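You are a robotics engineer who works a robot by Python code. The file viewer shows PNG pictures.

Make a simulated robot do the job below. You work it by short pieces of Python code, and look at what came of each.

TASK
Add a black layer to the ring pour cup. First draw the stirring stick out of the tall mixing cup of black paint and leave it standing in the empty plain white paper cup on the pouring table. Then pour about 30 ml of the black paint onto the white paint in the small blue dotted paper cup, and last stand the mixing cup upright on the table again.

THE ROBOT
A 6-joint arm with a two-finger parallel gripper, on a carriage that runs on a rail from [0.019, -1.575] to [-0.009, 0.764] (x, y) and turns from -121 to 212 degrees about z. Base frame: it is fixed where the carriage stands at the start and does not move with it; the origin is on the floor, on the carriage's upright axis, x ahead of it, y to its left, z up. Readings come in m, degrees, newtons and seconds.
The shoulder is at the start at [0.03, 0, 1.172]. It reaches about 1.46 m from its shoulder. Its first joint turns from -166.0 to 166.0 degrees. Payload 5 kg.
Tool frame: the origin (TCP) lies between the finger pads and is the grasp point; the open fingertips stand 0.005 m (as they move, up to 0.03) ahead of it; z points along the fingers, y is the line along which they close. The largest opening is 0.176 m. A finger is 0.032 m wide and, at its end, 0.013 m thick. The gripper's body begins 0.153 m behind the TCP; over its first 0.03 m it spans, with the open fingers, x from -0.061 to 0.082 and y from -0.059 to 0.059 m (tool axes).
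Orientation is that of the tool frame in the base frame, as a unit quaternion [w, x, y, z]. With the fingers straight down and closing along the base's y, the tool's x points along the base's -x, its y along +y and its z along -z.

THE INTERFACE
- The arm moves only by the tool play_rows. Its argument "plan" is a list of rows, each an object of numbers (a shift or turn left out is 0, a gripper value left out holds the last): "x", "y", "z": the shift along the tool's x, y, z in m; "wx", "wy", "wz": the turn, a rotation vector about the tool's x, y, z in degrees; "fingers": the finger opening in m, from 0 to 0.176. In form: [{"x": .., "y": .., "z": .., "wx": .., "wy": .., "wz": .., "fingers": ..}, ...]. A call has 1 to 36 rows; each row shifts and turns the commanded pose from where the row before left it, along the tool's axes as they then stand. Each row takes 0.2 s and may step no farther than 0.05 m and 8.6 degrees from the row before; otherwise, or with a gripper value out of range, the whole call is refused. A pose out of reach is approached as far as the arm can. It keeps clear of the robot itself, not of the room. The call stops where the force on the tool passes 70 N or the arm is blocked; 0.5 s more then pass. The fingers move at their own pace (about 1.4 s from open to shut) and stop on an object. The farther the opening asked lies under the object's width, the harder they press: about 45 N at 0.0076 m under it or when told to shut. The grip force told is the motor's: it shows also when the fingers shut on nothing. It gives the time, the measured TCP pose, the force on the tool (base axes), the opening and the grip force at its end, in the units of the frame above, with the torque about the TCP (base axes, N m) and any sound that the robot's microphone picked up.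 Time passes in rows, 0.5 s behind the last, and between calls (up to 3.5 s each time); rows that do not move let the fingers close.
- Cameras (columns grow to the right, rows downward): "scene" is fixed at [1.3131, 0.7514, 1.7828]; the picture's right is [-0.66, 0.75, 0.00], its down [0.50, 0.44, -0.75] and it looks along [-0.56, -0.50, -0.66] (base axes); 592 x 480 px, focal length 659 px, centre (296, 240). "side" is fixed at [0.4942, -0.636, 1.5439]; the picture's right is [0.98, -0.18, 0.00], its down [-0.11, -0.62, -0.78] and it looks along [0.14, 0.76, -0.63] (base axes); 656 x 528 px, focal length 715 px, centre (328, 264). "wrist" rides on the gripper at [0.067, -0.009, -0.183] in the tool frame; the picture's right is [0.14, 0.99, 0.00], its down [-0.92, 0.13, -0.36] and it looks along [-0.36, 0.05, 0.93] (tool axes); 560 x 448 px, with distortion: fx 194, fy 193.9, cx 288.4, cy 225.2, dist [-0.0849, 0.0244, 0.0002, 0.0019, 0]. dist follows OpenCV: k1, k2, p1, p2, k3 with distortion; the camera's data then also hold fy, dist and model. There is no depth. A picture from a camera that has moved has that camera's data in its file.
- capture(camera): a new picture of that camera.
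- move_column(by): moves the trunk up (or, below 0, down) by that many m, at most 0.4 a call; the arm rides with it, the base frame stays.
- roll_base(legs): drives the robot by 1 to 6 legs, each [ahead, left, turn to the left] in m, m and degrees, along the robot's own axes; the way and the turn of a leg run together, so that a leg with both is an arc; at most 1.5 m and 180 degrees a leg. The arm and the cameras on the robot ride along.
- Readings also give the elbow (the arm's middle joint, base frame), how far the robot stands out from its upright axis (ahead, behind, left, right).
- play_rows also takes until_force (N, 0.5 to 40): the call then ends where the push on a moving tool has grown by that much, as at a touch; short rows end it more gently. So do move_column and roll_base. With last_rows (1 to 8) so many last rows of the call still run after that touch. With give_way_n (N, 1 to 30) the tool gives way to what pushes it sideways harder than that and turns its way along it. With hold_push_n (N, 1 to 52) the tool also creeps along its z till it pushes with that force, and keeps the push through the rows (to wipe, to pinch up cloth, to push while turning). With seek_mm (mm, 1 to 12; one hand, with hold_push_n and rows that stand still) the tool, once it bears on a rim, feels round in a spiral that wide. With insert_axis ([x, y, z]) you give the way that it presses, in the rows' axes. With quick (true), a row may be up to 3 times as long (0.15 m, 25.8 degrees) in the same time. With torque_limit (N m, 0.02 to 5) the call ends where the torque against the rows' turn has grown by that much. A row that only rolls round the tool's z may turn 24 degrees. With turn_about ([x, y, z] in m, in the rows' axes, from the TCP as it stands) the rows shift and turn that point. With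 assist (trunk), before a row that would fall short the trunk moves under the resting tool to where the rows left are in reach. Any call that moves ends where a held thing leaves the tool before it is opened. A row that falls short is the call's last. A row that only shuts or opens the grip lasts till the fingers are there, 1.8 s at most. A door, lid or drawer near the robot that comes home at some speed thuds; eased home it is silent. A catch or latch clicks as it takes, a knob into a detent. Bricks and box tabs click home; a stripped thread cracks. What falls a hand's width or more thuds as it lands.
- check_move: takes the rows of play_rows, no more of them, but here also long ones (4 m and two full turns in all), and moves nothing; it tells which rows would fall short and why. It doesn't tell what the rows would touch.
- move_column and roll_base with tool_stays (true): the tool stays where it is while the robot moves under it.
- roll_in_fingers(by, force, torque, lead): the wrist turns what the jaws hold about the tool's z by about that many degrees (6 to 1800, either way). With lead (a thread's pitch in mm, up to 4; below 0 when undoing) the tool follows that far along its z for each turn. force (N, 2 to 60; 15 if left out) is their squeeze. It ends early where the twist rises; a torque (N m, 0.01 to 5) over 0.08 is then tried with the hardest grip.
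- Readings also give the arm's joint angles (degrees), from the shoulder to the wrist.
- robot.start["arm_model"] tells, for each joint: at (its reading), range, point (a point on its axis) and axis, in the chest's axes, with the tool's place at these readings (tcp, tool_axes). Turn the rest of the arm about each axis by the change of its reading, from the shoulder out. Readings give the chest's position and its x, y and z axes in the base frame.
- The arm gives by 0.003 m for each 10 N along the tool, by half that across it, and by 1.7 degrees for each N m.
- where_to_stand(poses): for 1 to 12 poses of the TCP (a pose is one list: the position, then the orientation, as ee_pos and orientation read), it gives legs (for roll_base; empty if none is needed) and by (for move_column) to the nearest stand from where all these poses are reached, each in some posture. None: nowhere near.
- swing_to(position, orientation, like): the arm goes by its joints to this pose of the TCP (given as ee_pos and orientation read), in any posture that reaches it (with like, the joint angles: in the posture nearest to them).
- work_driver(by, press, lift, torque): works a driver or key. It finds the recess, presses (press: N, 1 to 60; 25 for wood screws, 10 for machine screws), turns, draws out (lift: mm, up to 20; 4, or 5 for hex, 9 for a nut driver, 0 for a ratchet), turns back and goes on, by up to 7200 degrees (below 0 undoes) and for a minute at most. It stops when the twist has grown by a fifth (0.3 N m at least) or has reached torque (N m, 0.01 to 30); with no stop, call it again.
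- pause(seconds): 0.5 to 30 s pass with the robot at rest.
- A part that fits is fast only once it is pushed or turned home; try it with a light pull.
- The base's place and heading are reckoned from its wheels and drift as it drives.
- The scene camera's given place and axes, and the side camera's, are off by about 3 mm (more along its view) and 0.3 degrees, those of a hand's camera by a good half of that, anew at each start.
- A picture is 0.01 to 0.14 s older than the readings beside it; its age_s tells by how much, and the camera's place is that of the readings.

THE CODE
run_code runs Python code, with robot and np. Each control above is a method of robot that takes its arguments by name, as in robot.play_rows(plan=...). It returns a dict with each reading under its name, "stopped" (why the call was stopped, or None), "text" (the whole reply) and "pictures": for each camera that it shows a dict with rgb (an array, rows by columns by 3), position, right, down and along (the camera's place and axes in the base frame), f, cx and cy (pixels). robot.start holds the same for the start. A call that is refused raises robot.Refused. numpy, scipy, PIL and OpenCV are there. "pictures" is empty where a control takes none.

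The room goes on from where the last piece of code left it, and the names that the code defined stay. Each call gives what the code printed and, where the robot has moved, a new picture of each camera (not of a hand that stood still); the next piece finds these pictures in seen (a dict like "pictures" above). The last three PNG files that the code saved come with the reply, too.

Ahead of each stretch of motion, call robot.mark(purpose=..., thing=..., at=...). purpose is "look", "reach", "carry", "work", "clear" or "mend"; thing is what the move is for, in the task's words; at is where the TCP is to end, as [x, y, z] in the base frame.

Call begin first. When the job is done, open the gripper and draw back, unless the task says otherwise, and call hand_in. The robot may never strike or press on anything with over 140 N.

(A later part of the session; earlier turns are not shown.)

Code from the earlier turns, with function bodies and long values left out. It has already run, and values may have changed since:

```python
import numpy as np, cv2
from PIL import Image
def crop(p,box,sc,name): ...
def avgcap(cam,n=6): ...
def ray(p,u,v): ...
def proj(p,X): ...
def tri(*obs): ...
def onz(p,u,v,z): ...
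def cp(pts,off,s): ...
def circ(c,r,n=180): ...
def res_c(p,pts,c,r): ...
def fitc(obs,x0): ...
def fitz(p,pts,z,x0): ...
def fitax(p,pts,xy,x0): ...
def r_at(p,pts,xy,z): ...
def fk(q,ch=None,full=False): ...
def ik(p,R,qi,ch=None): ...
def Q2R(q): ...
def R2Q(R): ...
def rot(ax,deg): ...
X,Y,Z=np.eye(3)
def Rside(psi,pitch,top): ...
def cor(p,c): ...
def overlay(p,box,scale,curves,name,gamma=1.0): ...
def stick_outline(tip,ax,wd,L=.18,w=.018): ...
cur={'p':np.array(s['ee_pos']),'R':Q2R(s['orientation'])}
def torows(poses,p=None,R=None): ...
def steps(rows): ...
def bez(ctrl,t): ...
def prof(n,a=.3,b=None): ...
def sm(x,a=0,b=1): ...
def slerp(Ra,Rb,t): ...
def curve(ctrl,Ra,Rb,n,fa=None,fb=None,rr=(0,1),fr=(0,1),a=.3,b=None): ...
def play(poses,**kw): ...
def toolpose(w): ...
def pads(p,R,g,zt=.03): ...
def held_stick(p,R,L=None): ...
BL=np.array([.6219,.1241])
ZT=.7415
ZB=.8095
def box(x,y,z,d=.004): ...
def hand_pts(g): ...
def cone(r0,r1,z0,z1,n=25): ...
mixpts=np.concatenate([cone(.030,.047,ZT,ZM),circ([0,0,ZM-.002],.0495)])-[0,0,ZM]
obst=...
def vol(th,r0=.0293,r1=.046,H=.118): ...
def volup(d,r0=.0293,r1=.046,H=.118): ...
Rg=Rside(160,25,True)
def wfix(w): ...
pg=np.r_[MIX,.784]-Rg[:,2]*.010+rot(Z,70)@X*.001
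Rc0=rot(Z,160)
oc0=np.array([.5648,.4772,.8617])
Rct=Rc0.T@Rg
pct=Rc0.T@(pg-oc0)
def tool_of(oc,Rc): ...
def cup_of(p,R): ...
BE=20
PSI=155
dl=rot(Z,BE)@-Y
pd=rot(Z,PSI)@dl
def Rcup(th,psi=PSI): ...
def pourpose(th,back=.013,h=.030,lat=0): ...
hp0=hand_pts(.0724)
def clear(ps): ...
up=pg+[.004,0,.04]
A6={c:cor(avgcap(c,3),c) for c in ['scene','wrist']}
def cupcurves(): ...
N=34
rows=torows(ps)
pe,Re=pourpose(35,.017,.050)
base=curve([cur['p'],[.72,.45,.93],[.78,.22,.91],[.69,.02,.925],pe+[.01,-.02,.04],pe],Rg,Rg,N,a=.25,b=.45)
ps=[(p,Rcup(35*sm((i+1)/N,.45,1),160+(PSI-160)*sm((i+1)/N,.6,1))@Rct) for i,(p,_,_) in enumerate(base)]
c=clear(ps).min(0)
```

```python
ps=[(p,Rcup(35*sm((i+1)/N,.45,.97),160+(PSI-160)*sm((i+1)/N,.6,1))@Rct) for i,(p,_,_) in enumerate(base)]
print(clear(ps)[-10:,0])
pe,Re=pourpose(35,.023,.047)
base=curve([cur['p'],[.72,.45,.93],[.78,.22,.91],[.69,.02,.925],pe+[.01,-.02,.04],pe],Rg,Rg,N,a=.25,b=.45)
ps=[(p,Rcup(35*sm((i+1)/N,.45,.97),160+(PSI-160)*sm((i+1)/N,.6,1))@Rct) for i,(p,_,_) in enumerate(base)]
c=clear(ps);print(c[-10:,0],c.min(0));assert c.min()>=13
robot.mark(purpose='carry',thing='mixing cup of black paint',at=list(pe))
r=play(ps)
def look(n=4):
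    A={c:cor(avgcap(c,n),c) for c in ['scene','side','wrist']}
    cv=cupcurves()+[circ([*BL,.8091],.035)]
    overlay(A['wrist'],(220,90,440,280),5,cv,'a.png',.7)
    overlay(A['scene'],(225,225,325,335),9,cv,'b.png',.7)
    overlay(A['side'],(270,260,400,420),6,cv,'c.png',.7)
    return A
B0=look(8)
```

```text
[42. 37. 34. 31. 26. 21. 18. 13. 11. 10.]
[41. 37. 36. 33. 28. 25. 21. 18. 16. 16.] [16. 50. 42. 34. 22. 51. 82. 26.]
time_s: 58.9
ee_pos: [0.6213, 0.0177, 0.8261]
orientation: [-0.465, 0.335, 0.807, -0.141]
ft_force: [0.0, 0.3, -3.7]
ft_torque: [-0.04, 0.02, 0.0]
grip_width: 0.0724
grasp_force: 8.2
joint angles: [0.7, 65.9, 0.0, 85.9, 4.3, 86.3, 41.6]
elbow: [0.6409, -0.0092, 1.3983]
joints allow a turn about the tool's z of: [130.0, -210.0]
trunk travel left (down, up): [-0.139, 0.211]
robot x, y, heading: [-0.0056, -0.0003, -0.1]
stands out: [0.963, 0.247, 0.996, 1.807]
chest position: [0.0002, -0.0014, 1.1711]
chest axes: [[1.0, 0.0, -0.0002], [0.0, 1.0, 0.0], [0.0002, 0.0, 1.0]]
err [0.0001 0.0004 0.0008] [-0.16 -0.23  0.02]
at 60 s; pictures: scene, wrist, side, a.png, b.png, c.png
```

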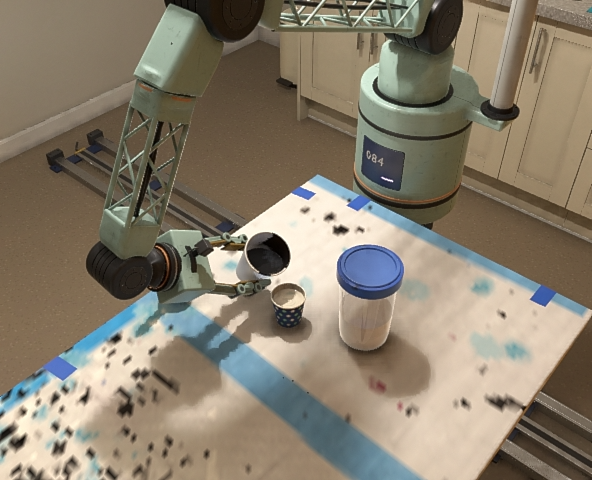

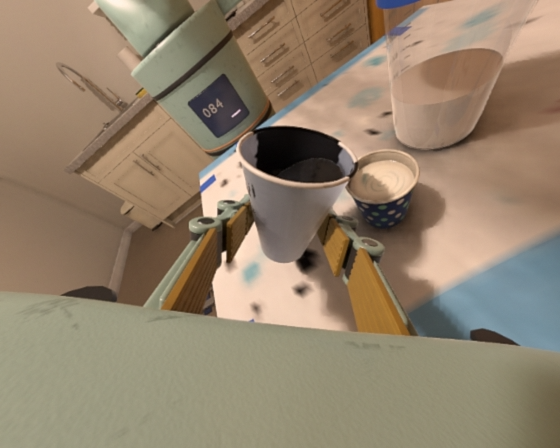

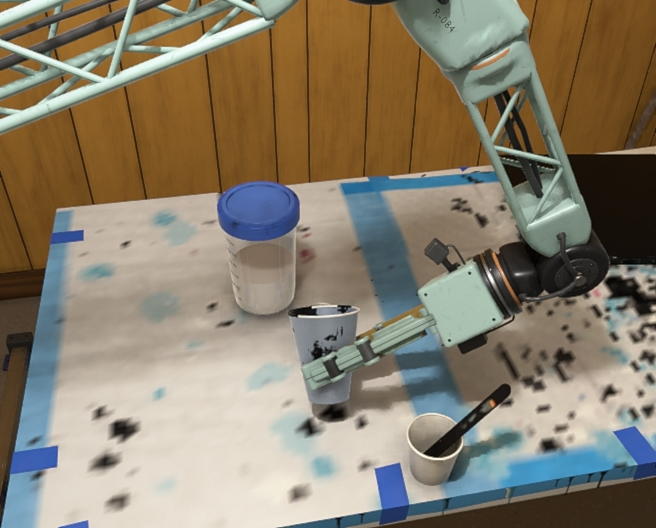

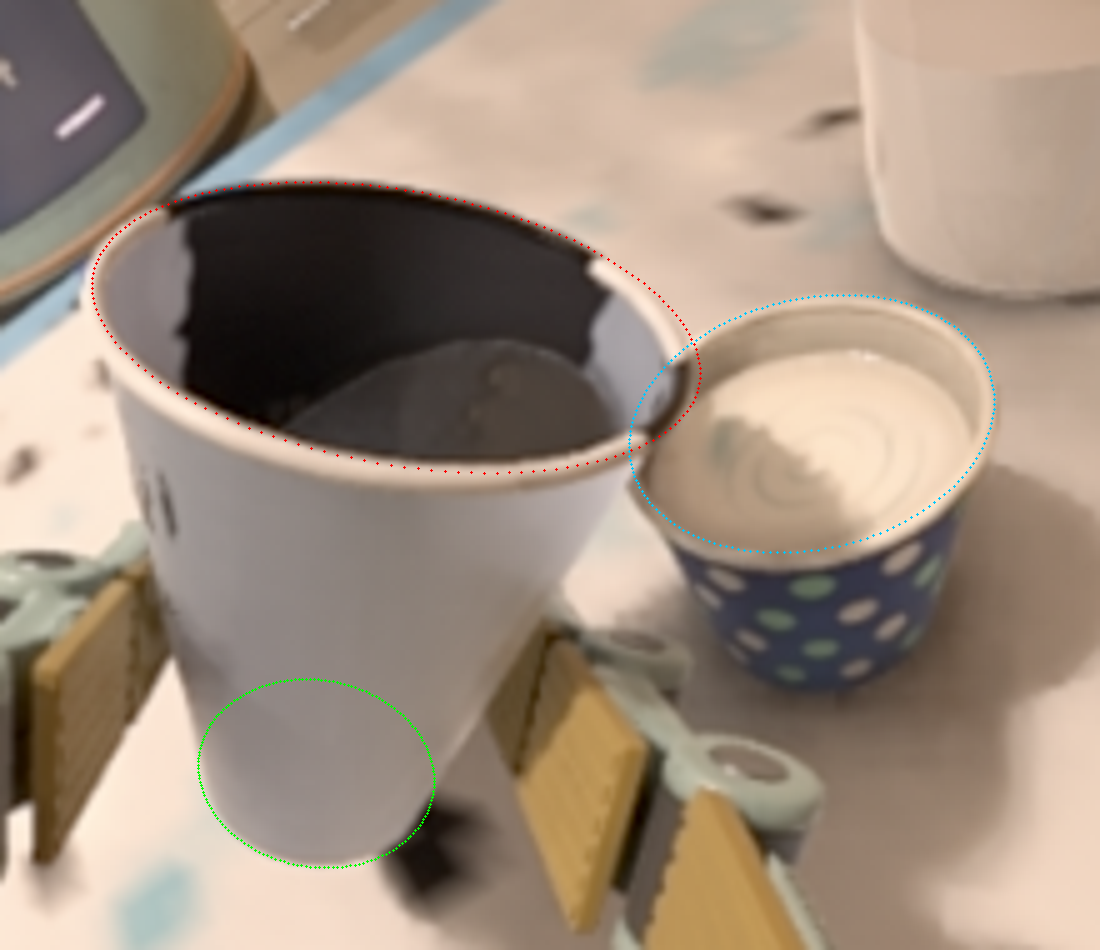

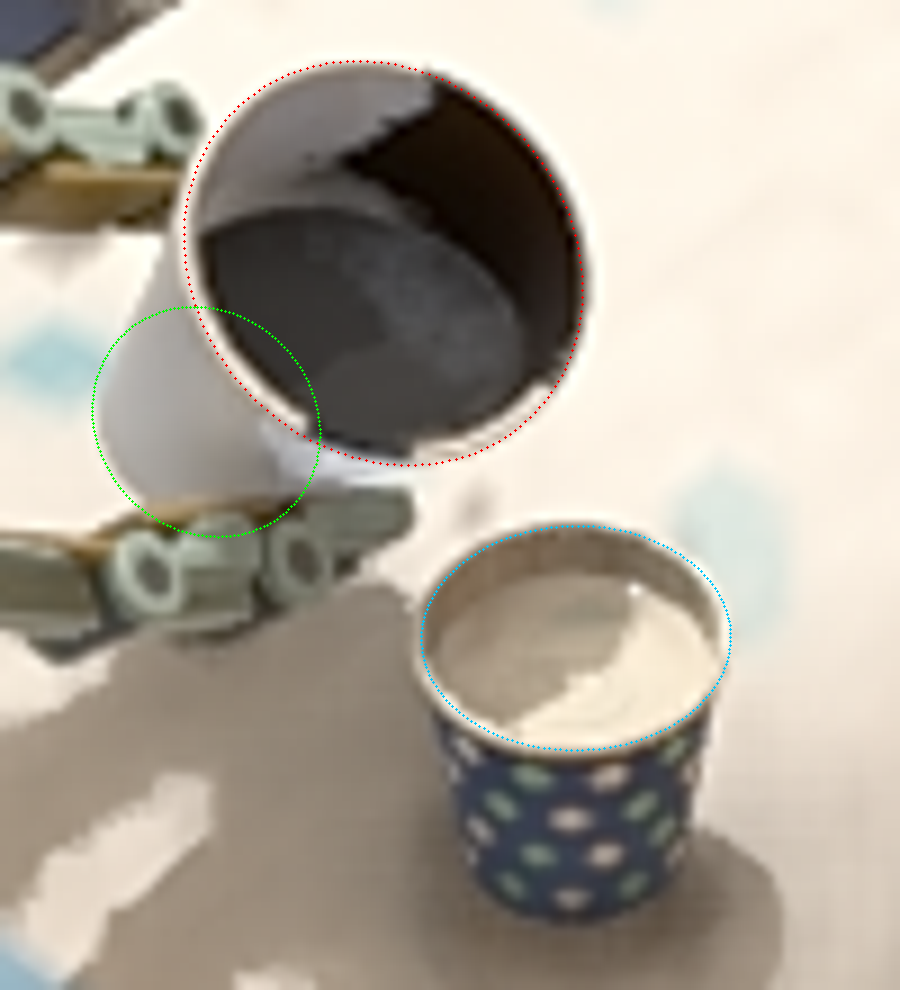

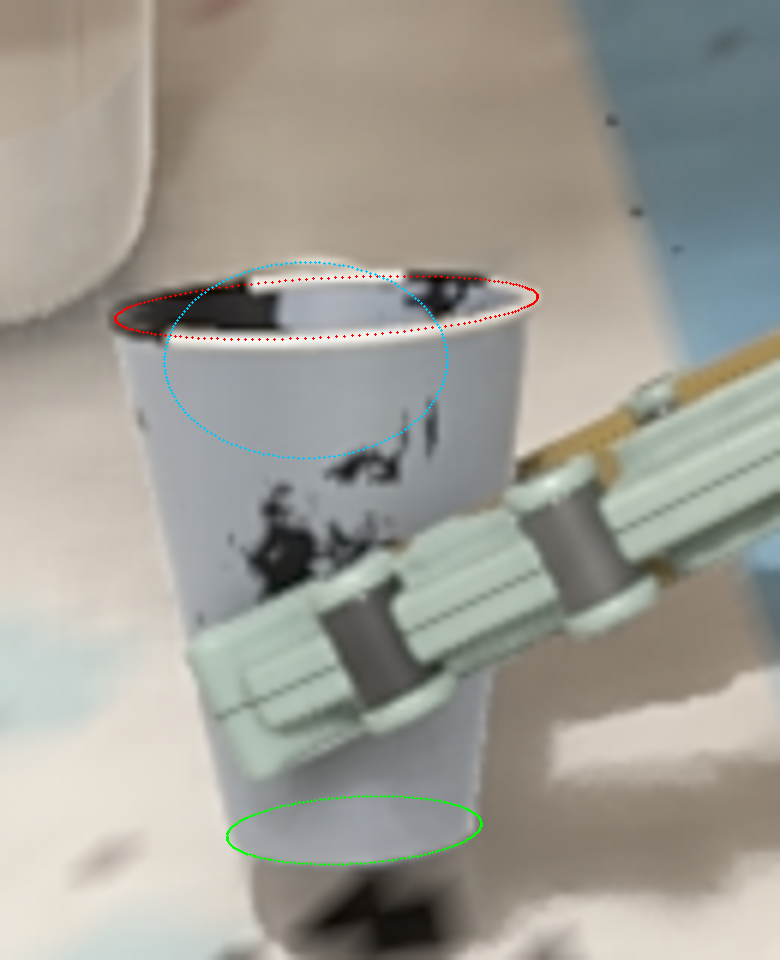

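```python
oc,Rc=cup_of(cur['p'],cur['R'])
def hit_cone(p,u,v,oc,Rc,r1,k):
    o,d=ray(p,u,v);o=Rc.T@(o-oc);d=Rc.T@d
    a=d[0]**2+d[1]**2-(k*d[2])**2;b=2*(o[0]*d[0]+o[1]*d[1]-(r1+k*o[2])*k*d[2]);c=o[0]**2+o[1]**2-(r1+k*o[2])**2
    D=b*b-4*a*c
    if D<0: return np.full(3,np.nan)
    t=(-b+np.sqrt(D))/(2*a);return Rc@(o+t*d)+oc
lipz=(oc+Rc@(dl*.046))[2];print(lipz)
for cam,pts in [('wrist',cp([(300,412),(370,370),(430,348),(490,339),(550,350),(590,378),(612,415)],(220,90),5)),('scene',cp([(215,228),(260,210),(310,206),(380,220),(450,252),(500,297),(523,350)],(225,225),9))]:
    print(cam,[round(hit_cone(B0[cam],u,v,oc,Rc,.046,.148)[2]-lipz,4) for u,v in pts])
def vol2(th,dz,r0=.0283,r1=.0458,H=.118):
    z=(np.arange(600)+.5)/600*H;r=r0+(r1-r0)*z/H
    x0=r1-(H-z)/np.tan(np.radians(th))-dz/np.sin(np.radians(th));c=np.clip(x0/r,-1,1)
    return ((r*r*(np.arccos(c)-c*np.sqrt(1-c*c))).sum()*H/600)*1e6
print([(d,round(vol2(35,d))) for d in (-.007,-.009,-.011,-.013)],[(t,round(vol2(t,0))) for t in range(42,56)])
crop(B0['wrist'],(335,140,430,235),11,'a.png');crop(B0['scene'],(266,276,312,332),18,'b.png')
```

```text
0.8570735764363511
wrist [np.float64(-0.01), np.float64(-0.0101), np.float64(-0.0105), np.float64(-0.011), np.float64(-0.0123), np.float64(-0.0136), np.float64(-0.0145)]
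scene [np.float64(-0.0152), np.float64(-0.0116), np.float64(-0.0109), np.float64(-0.0116), np.float64(-0.0112), np.float64(-0.0104), np.float64(-0.0096)]
[(-0.007, 292), (-0.009, 279), (-0.011, 267), (-0.013, 256)] [(42, 293), (43, 287), (44, 280), (45, 273), (46, 266), (47, 259), (48, 252), (49, 245), (50, 237), (51, 229), (52, 221), (53, 213), (54, 204), (55, 196)]
at 60 s; pictures: a.png, b.png
```

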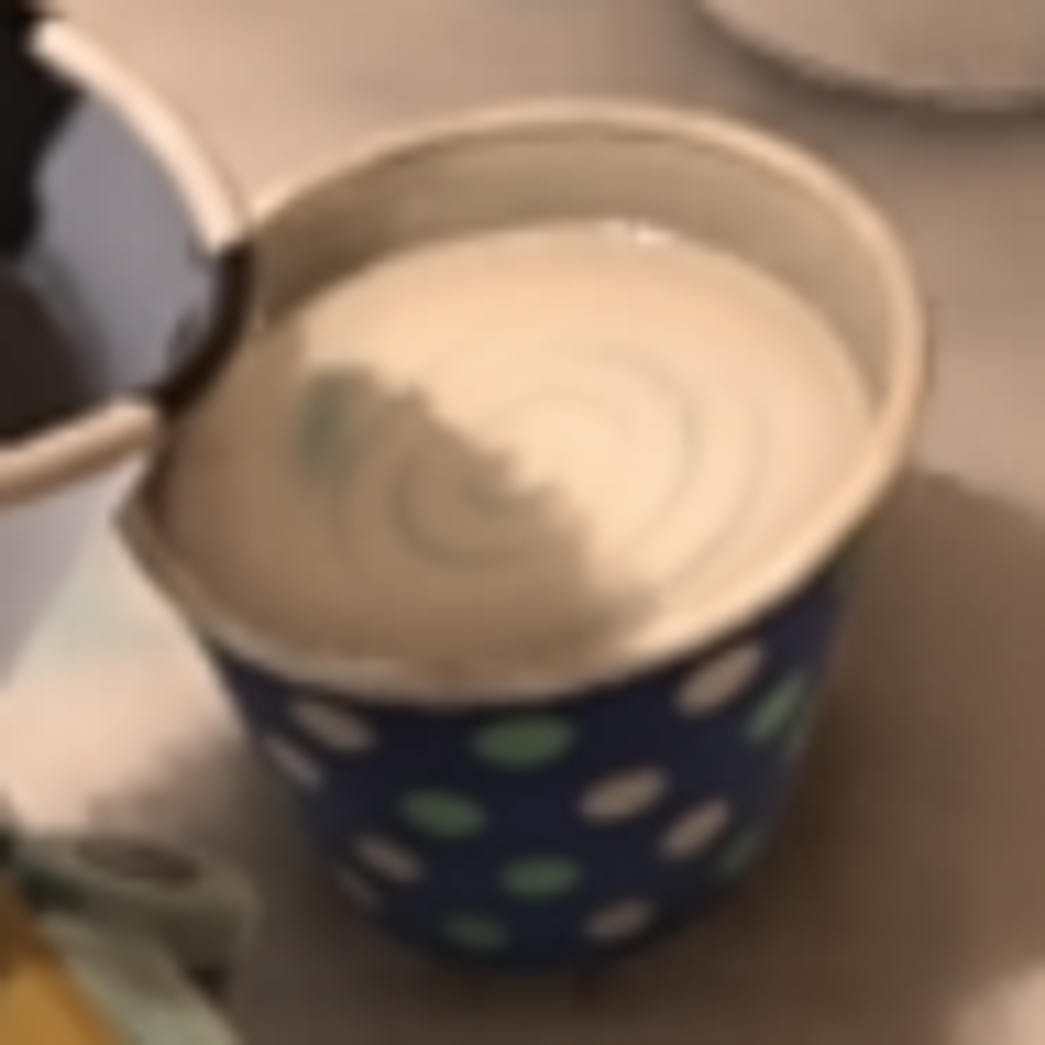

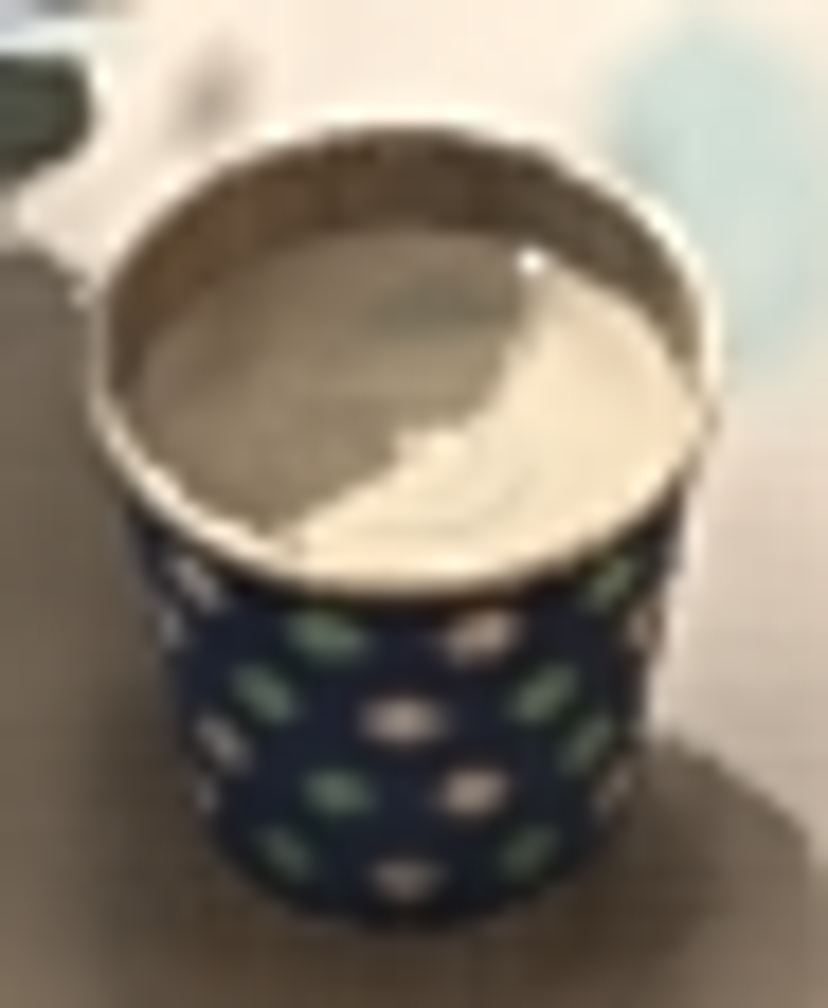

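```python
st={'th':35,'back':.023,'h':.047}
def tilt(th,n,back=None,h=None,hold=0):
    back=st['back'] if back is None else back;h=st['h'] if h is None else h
    ps=[pourpose(st['th']+(th-st['th'])*u,st['back']+(back-st['back'])*u,st['h']+(h-st['h'])*u) for u in prof(n)]
    ps+=[ps[-1]]*hold;c=clear(ps[:n]).min(0);print('clear',c);assert c.min()>=8
    r=play(ps);st.update(th=th,back=back,h=h);return r
from scipy.ndimage import map_coordinates
zs=np.arange(.788,.816,.0001)
def unwrap(p,span=60):
    a0=np.arctan2(BL[1]-p['position'][1],BL[0]-p['position'][0]);az=a0+np.radians(np.linspace(span,-span,121))
    Zg,Ag=np.meshgrid(zs[::-1],az,indexing='ij');Rr=.0337+(Zg-.8095)*.12
    uv=proj(p,np.stack([BL[0]+Rr*np.cos(Ag),BL[1]+Rr*np.sin(Ag),Zg],-1).reshape(-1,3))-.5
    return np.stack([map_coordinates(p['rgb'][...,k].astype(float),[uv[:,1],uv[:,0]],order=3) for k in range(3)],-1).reshape(len(zs),121,3)
def showun(sets,name='d.png'):
    ims=[np.concatenate([np.repeat(unwrap(A[c]),3,1) for A in sets],1) for c in ['wrist','scene']]
    im=np.clip(np.concatenate(ims,0),0,255).astype(np.uint8);Image.fromarray(im).save(name)
robot.mark(purpose='work',thing='black paint into the blue dotted cup',at=list(pourpose(50,.009,.032)[0]))
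r=tilt(46,10,.009,.033)
B1=look(4);showun([B0,B1],'c.png')
```

```text
clear [ 14. 155.  43.  32.  11. 106.  93.  26.]
time_s: 63.2
ee_pos: [0.6237, 0.0268, 0.8286]
orientation: [-0.439, 0.375, 0.787, -0.219]
ft_force: [0.5, -0.2, -4.3]
ft_torque: [-0.11, 0.02, 0.07]
grip_width: 0.0724
grasp_force: 8.9
joint angles: [-2.1, 66.3, 0.0, 84.9, 0.9, 87.6, 52.5]
elbow: [0.6408, 0.0241, 1.3937]
joints allow a turn about the tool's z of: [120.0, -220.0]
trunk travel left (down, up): [-0.139, 0.211]
robot x, y, heading: [-0.0056, -0.0003, -0.1]
stands out: [0.966, 0.247, 0.996, 1.807]
chest position: [0.0002, -0.0013, 1.1711]
chest axes: [[1.0, 0.0001, -0.0002], [-0.0001, 1.0, -0.0001], [0.0002, 0.0001, 1.0]]
err [ 0.0016 -0.      0.0008] [ 0.12 -0.16  0.16]
at 64 s; pictures: scene, wrist, side, a.png, b.png, c.png
```

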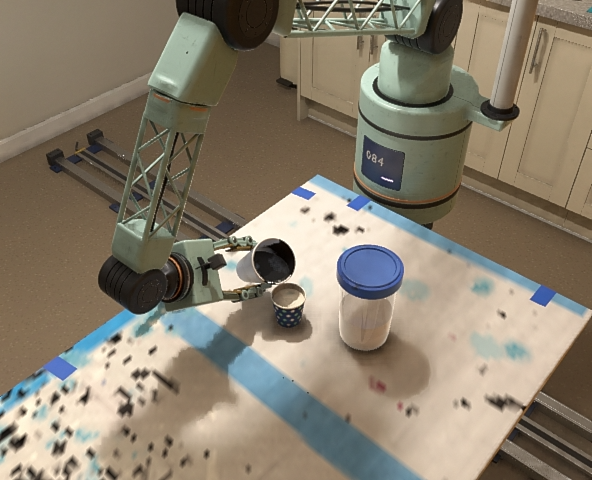

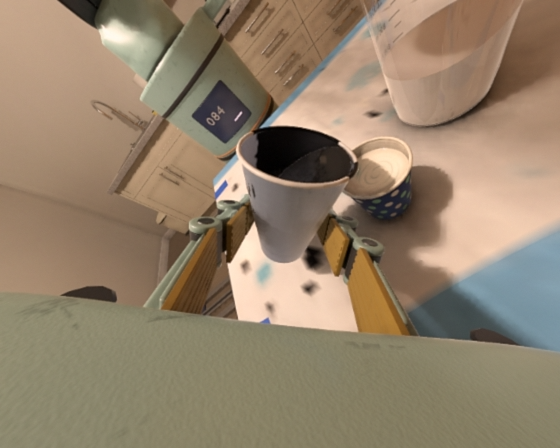

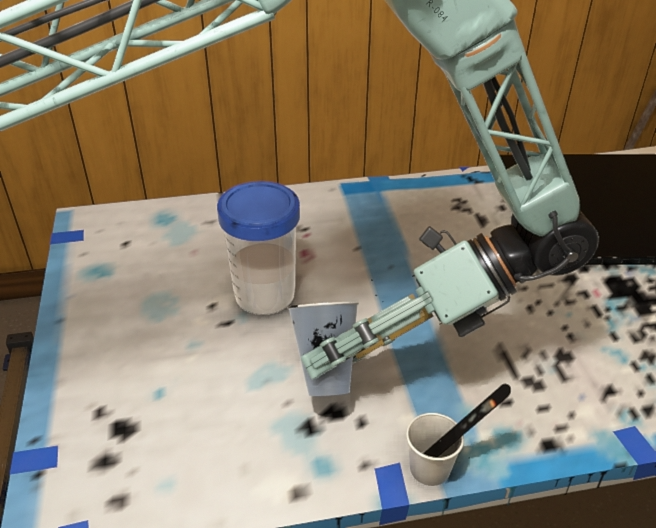

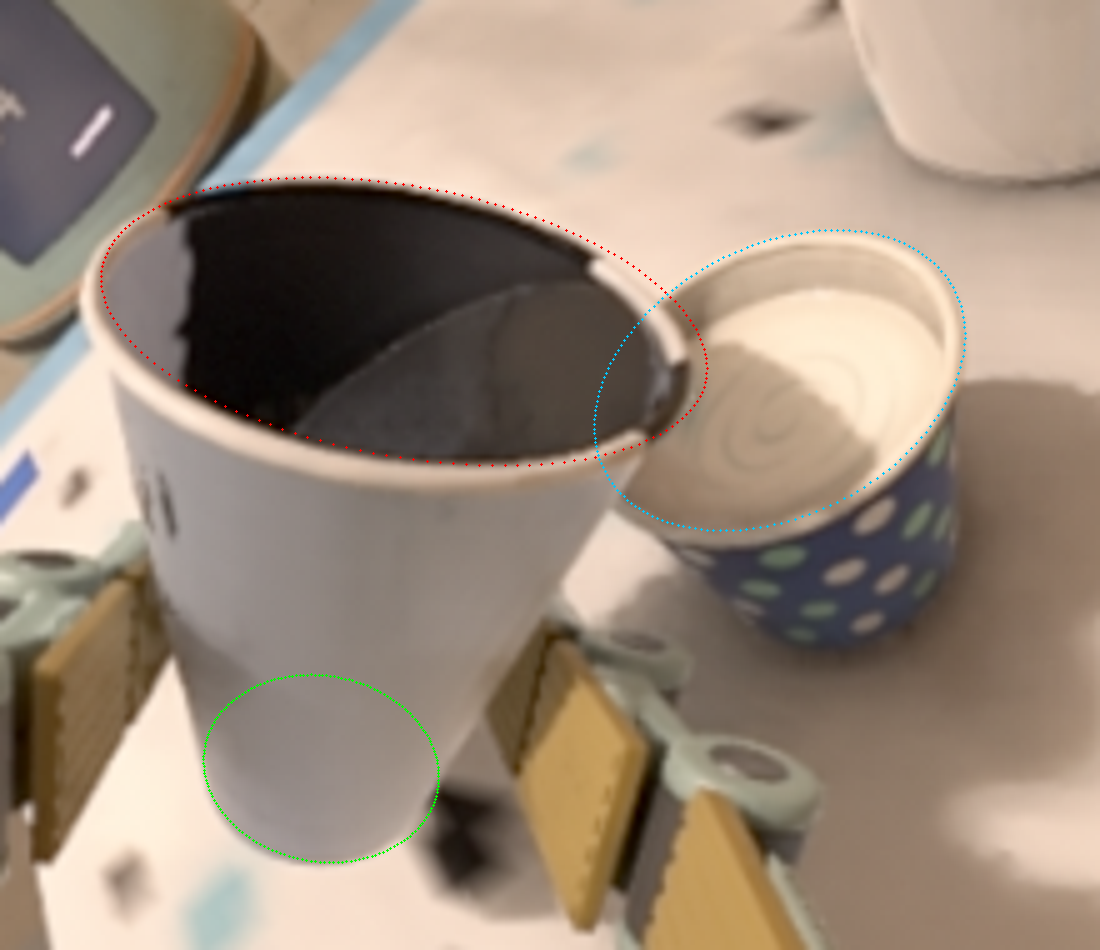

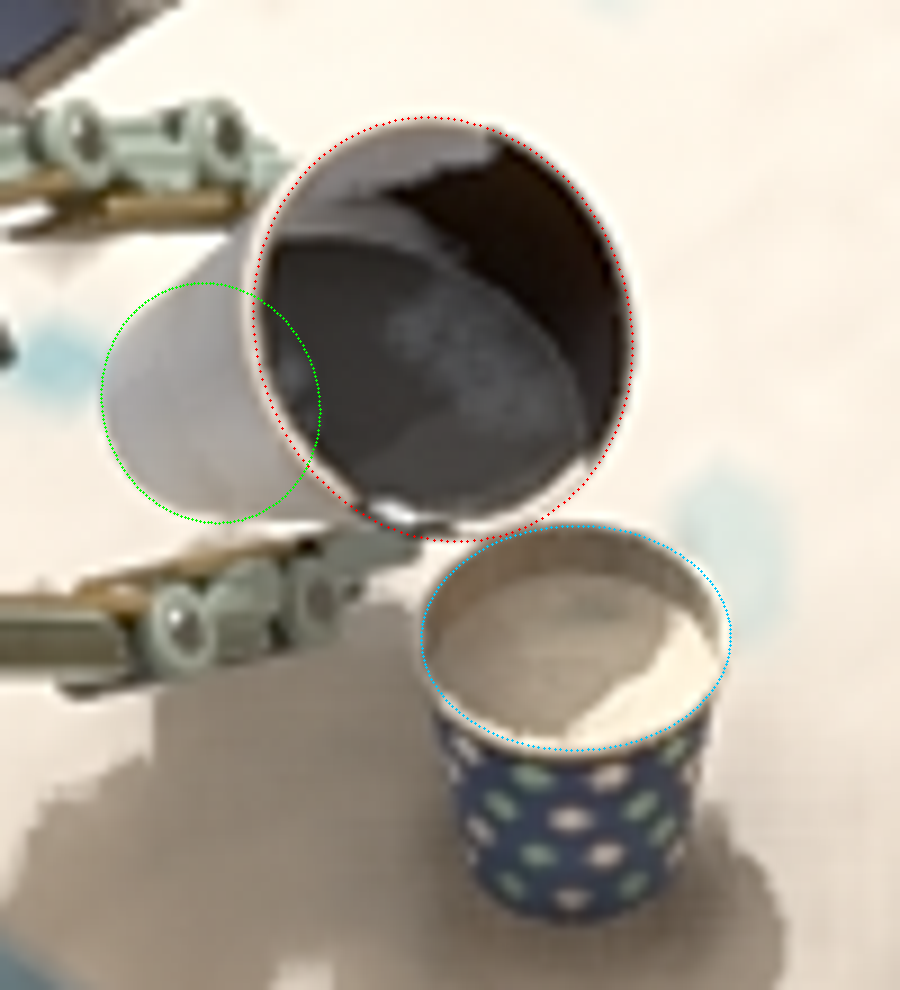

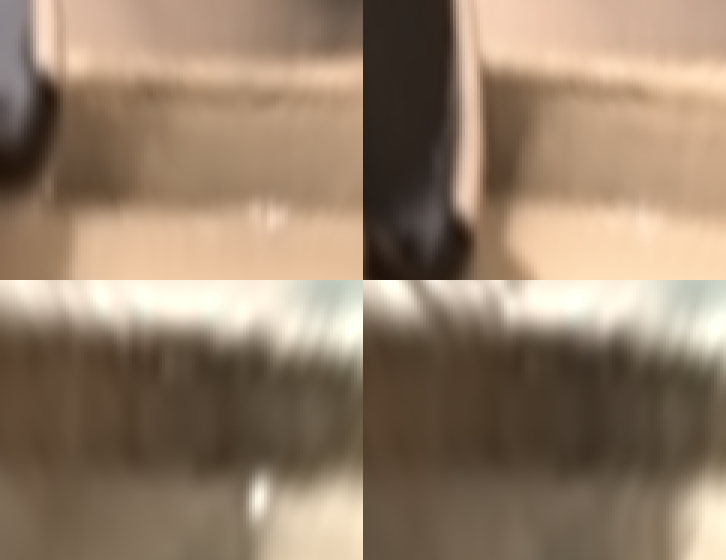

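```python
r=tilt(49.5,6,.008,.031,hold=8)
B2=look(2);showun([B1,B2],'c.png')
```

```text
clear [ 14. 155.  71.  32.  11. 105.  94.  30.]
time_s: 68.5
ee_pos: [0.6235, 0.0265, 0.8325]
orientation: [-0.431, 0.387, 0.778, -0.244]
ft_force: [0.7, -0.7, -2.2]
mean force: [-0.11, -0.07, -3.09]
ft_torque: [-0.02, -0.02, 0.01]
grip_width: 0.0724
grasp_force: 8.7
joint angles: [-2.8, 66.3, 0.0, 84.7, -0.3, 88.4, 55.9]
elbow: [0.6427, 0.0296, 1.3912]
joints allow a turn about the tool's z of: [110.0, -220.0]
trunk travel left (down, up): [-0.139, 0.211]
robot x, y, heading: [-0.0056, -0.0003, -0.1]
stands out: [0.968, 0.247, 0.996, 1.807]
chest position: [0.0001, -0.0014, 1.1711]
chest axes: [[1.0, 0.0, -0.0001], [0.0, 1.0, 0.0], [0.0001, 0.0, 1.0]]
err [ 0.0014 -0.0006  0.0013] [0.19 0.05 0.16]
at 69 s; pictures: scene, wrist, side, a.png, b.png, c.png
```

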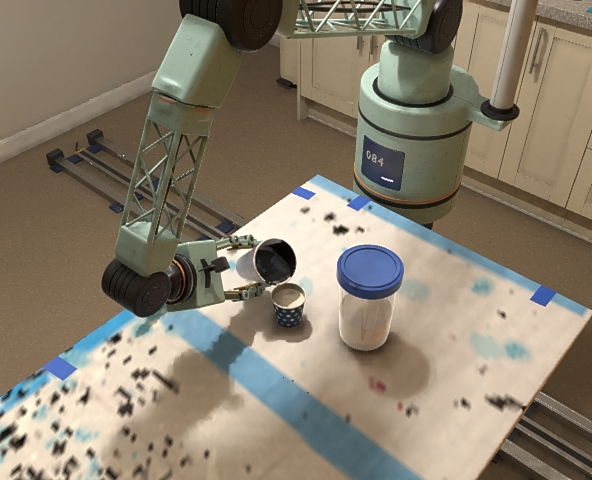

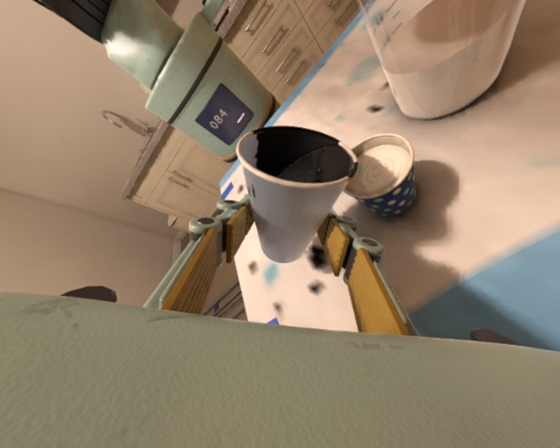

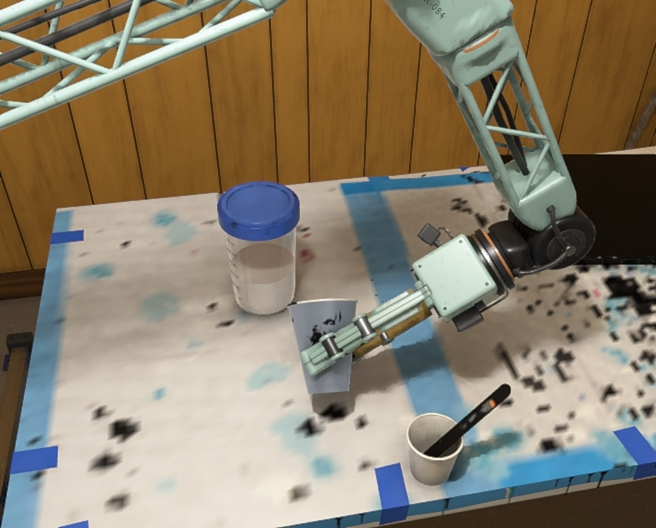

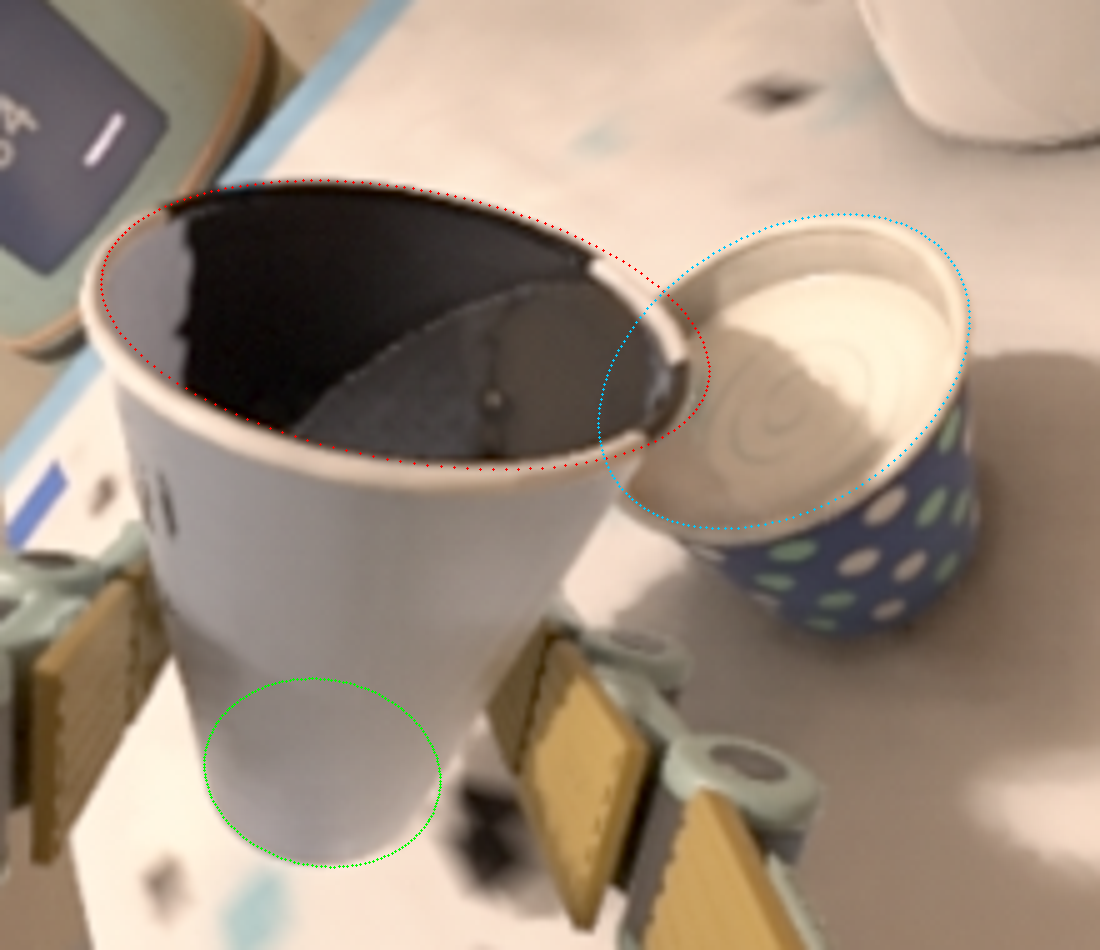

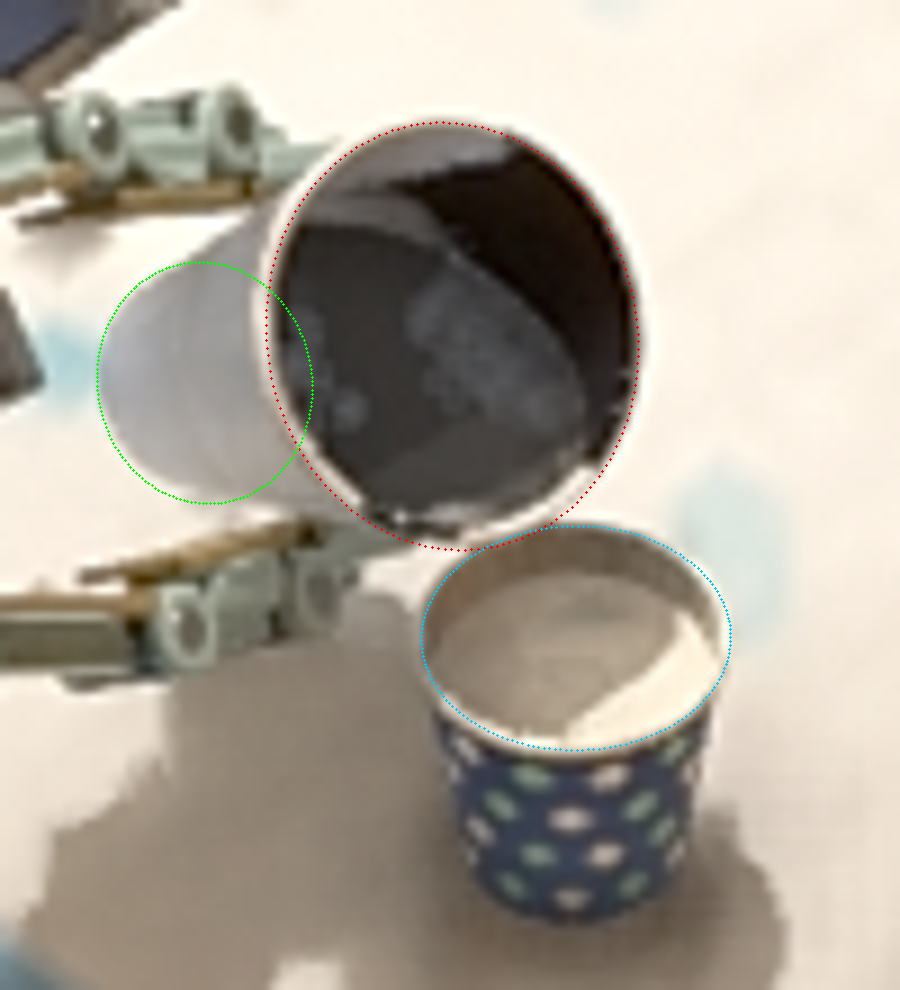

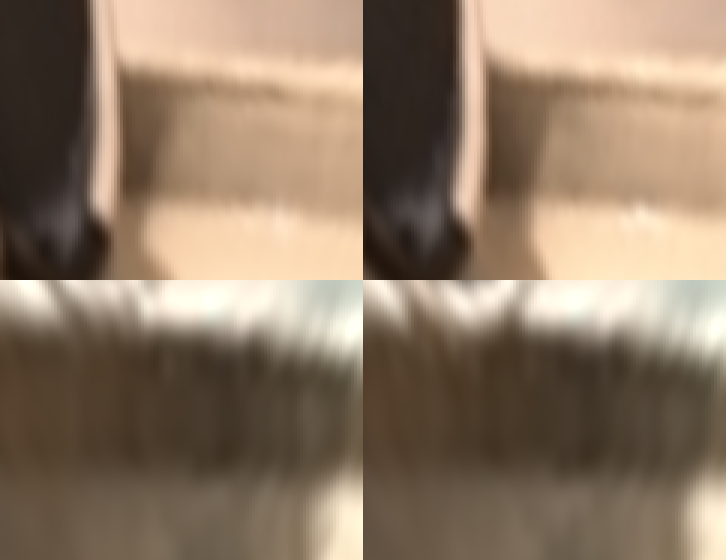

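```python
r=tilt(51,4,.007,.030,hold=3)
B3=look(2);showun([B1,B3],'c.png')
```

```text
clear [ 16. 156.  78.  34.  11. 104.  94.  34.]
time_s: 70.0
ee_pos: [0.6237, 0.028, 0.8335]
orientation: [-0.427, 0.393, 0.774, -0.253]
ft_force: [-0.5, -0.3, -3.6]
mean force: [-0.28, 0.6, -3.19]
ft_torque: [-0.01, -0.02, -0.04]
grip_width: 0.0724
grasp_force: 8.7
joint angles: [-3.1, 66.3, 0.0, 84.5, -0.7, 88.7, 57.3]
elbow: [0.6433, 0.0332, 1.3904]
joints allow a turn about the tool's z of: [110.0, -230.0]
trunk travel left (down, up): [-0.139, 0.211]
robot x, y, heading: [-0.0056, -0.0003, -0.1]
stands out: [0.969, 0.247, 0.996, 1.807]
chest position: [0.0001, -0.0014, 1.1711]
chest axes: [[1.0, 0.0, -0.0001], [0.0, 1.0, 0.0], [0.0001, 0.0, 1.0]]
err [0.0015 0.0001 0.001 ] [ 0.29 -0.01 -0.  ]
at 70 s; pictures: scene, wrist, side, a.png, b.png, c.png
```

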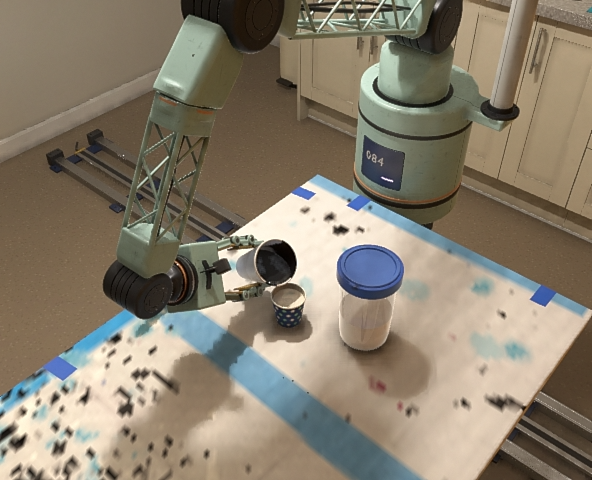

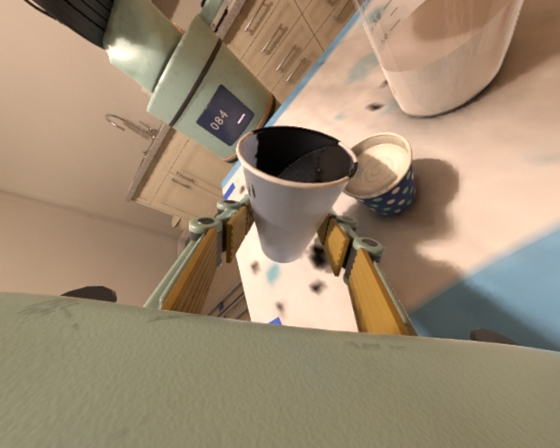

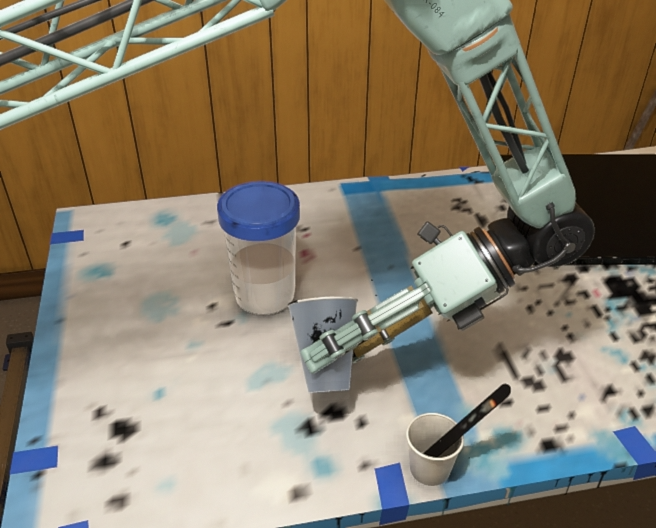

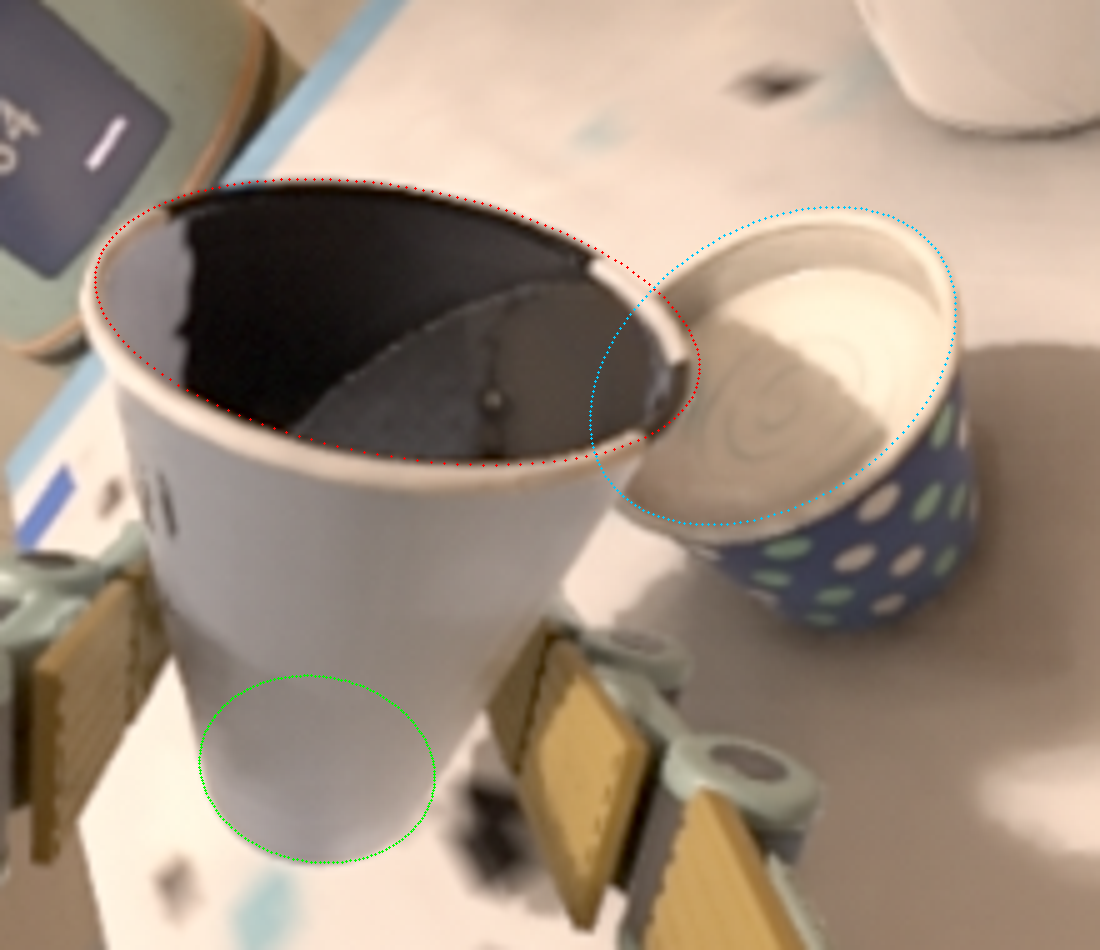

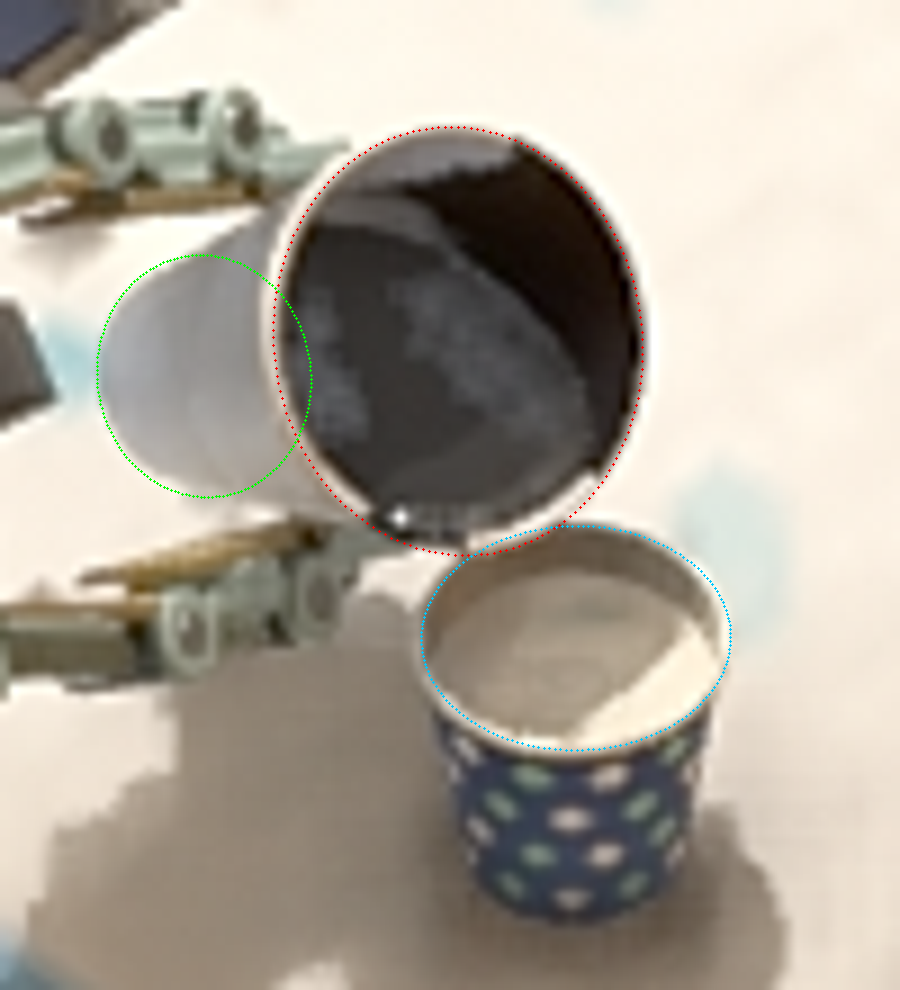

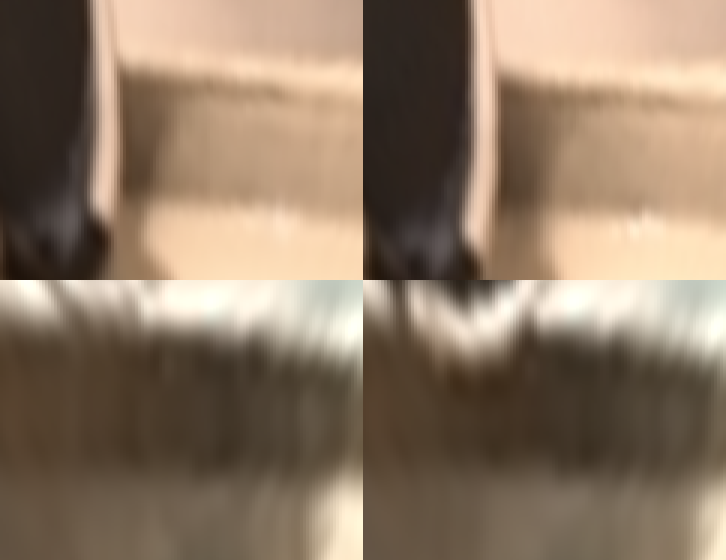

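```python
r=tilt(53,4,.007,.030,hold=3)
B4=look(2);showun([B1,B4],'c.png')
```

```text
clear [ 16. 157.  82.  36.  11. 104.  93.  36.]
time_s: 71.6
ee_pos: [0.6226, 0.0268, 0.8367]
orientation: [-0.42, 0.401, 0.768, -0.27]
ft_force: [-0.4, -0.4, -2.1]
mean force: [0.26, -0.1, -3.07]
ft_torque: [-0.02, -0.06, 0.02]
grip_width: 0.0724
grasp_force: 8.7
joint angles: [-3.5, 66.3, 0.0, 84.4, -1.4, 89.3, 59.5]
elbow: [0.6417, 0.0387, 1.3892]
joints allow a turn about the tool's z of: [110.0, -230.0]
trunk travel left (down, up): [-0.139, 0.211]
robot x, y, heading: [-0.0056, -0.0003, -0.1]
stands out: [0.971, 0.247, 0.996, 1.807]
chest position: [-0.0001, -0.0014, 1.1711]
chest axes: [[1.0, 0.0, 0.0001], [0.0, 1.0, 0.0], [-0.0001, 0.0, 1.0]]
err [ 0.0004 -0.0009  0.0011] [-0.1   0.03  0.05]
at 72 s; pictures: scene, wrist, side, a.png, b.png, c.png
```

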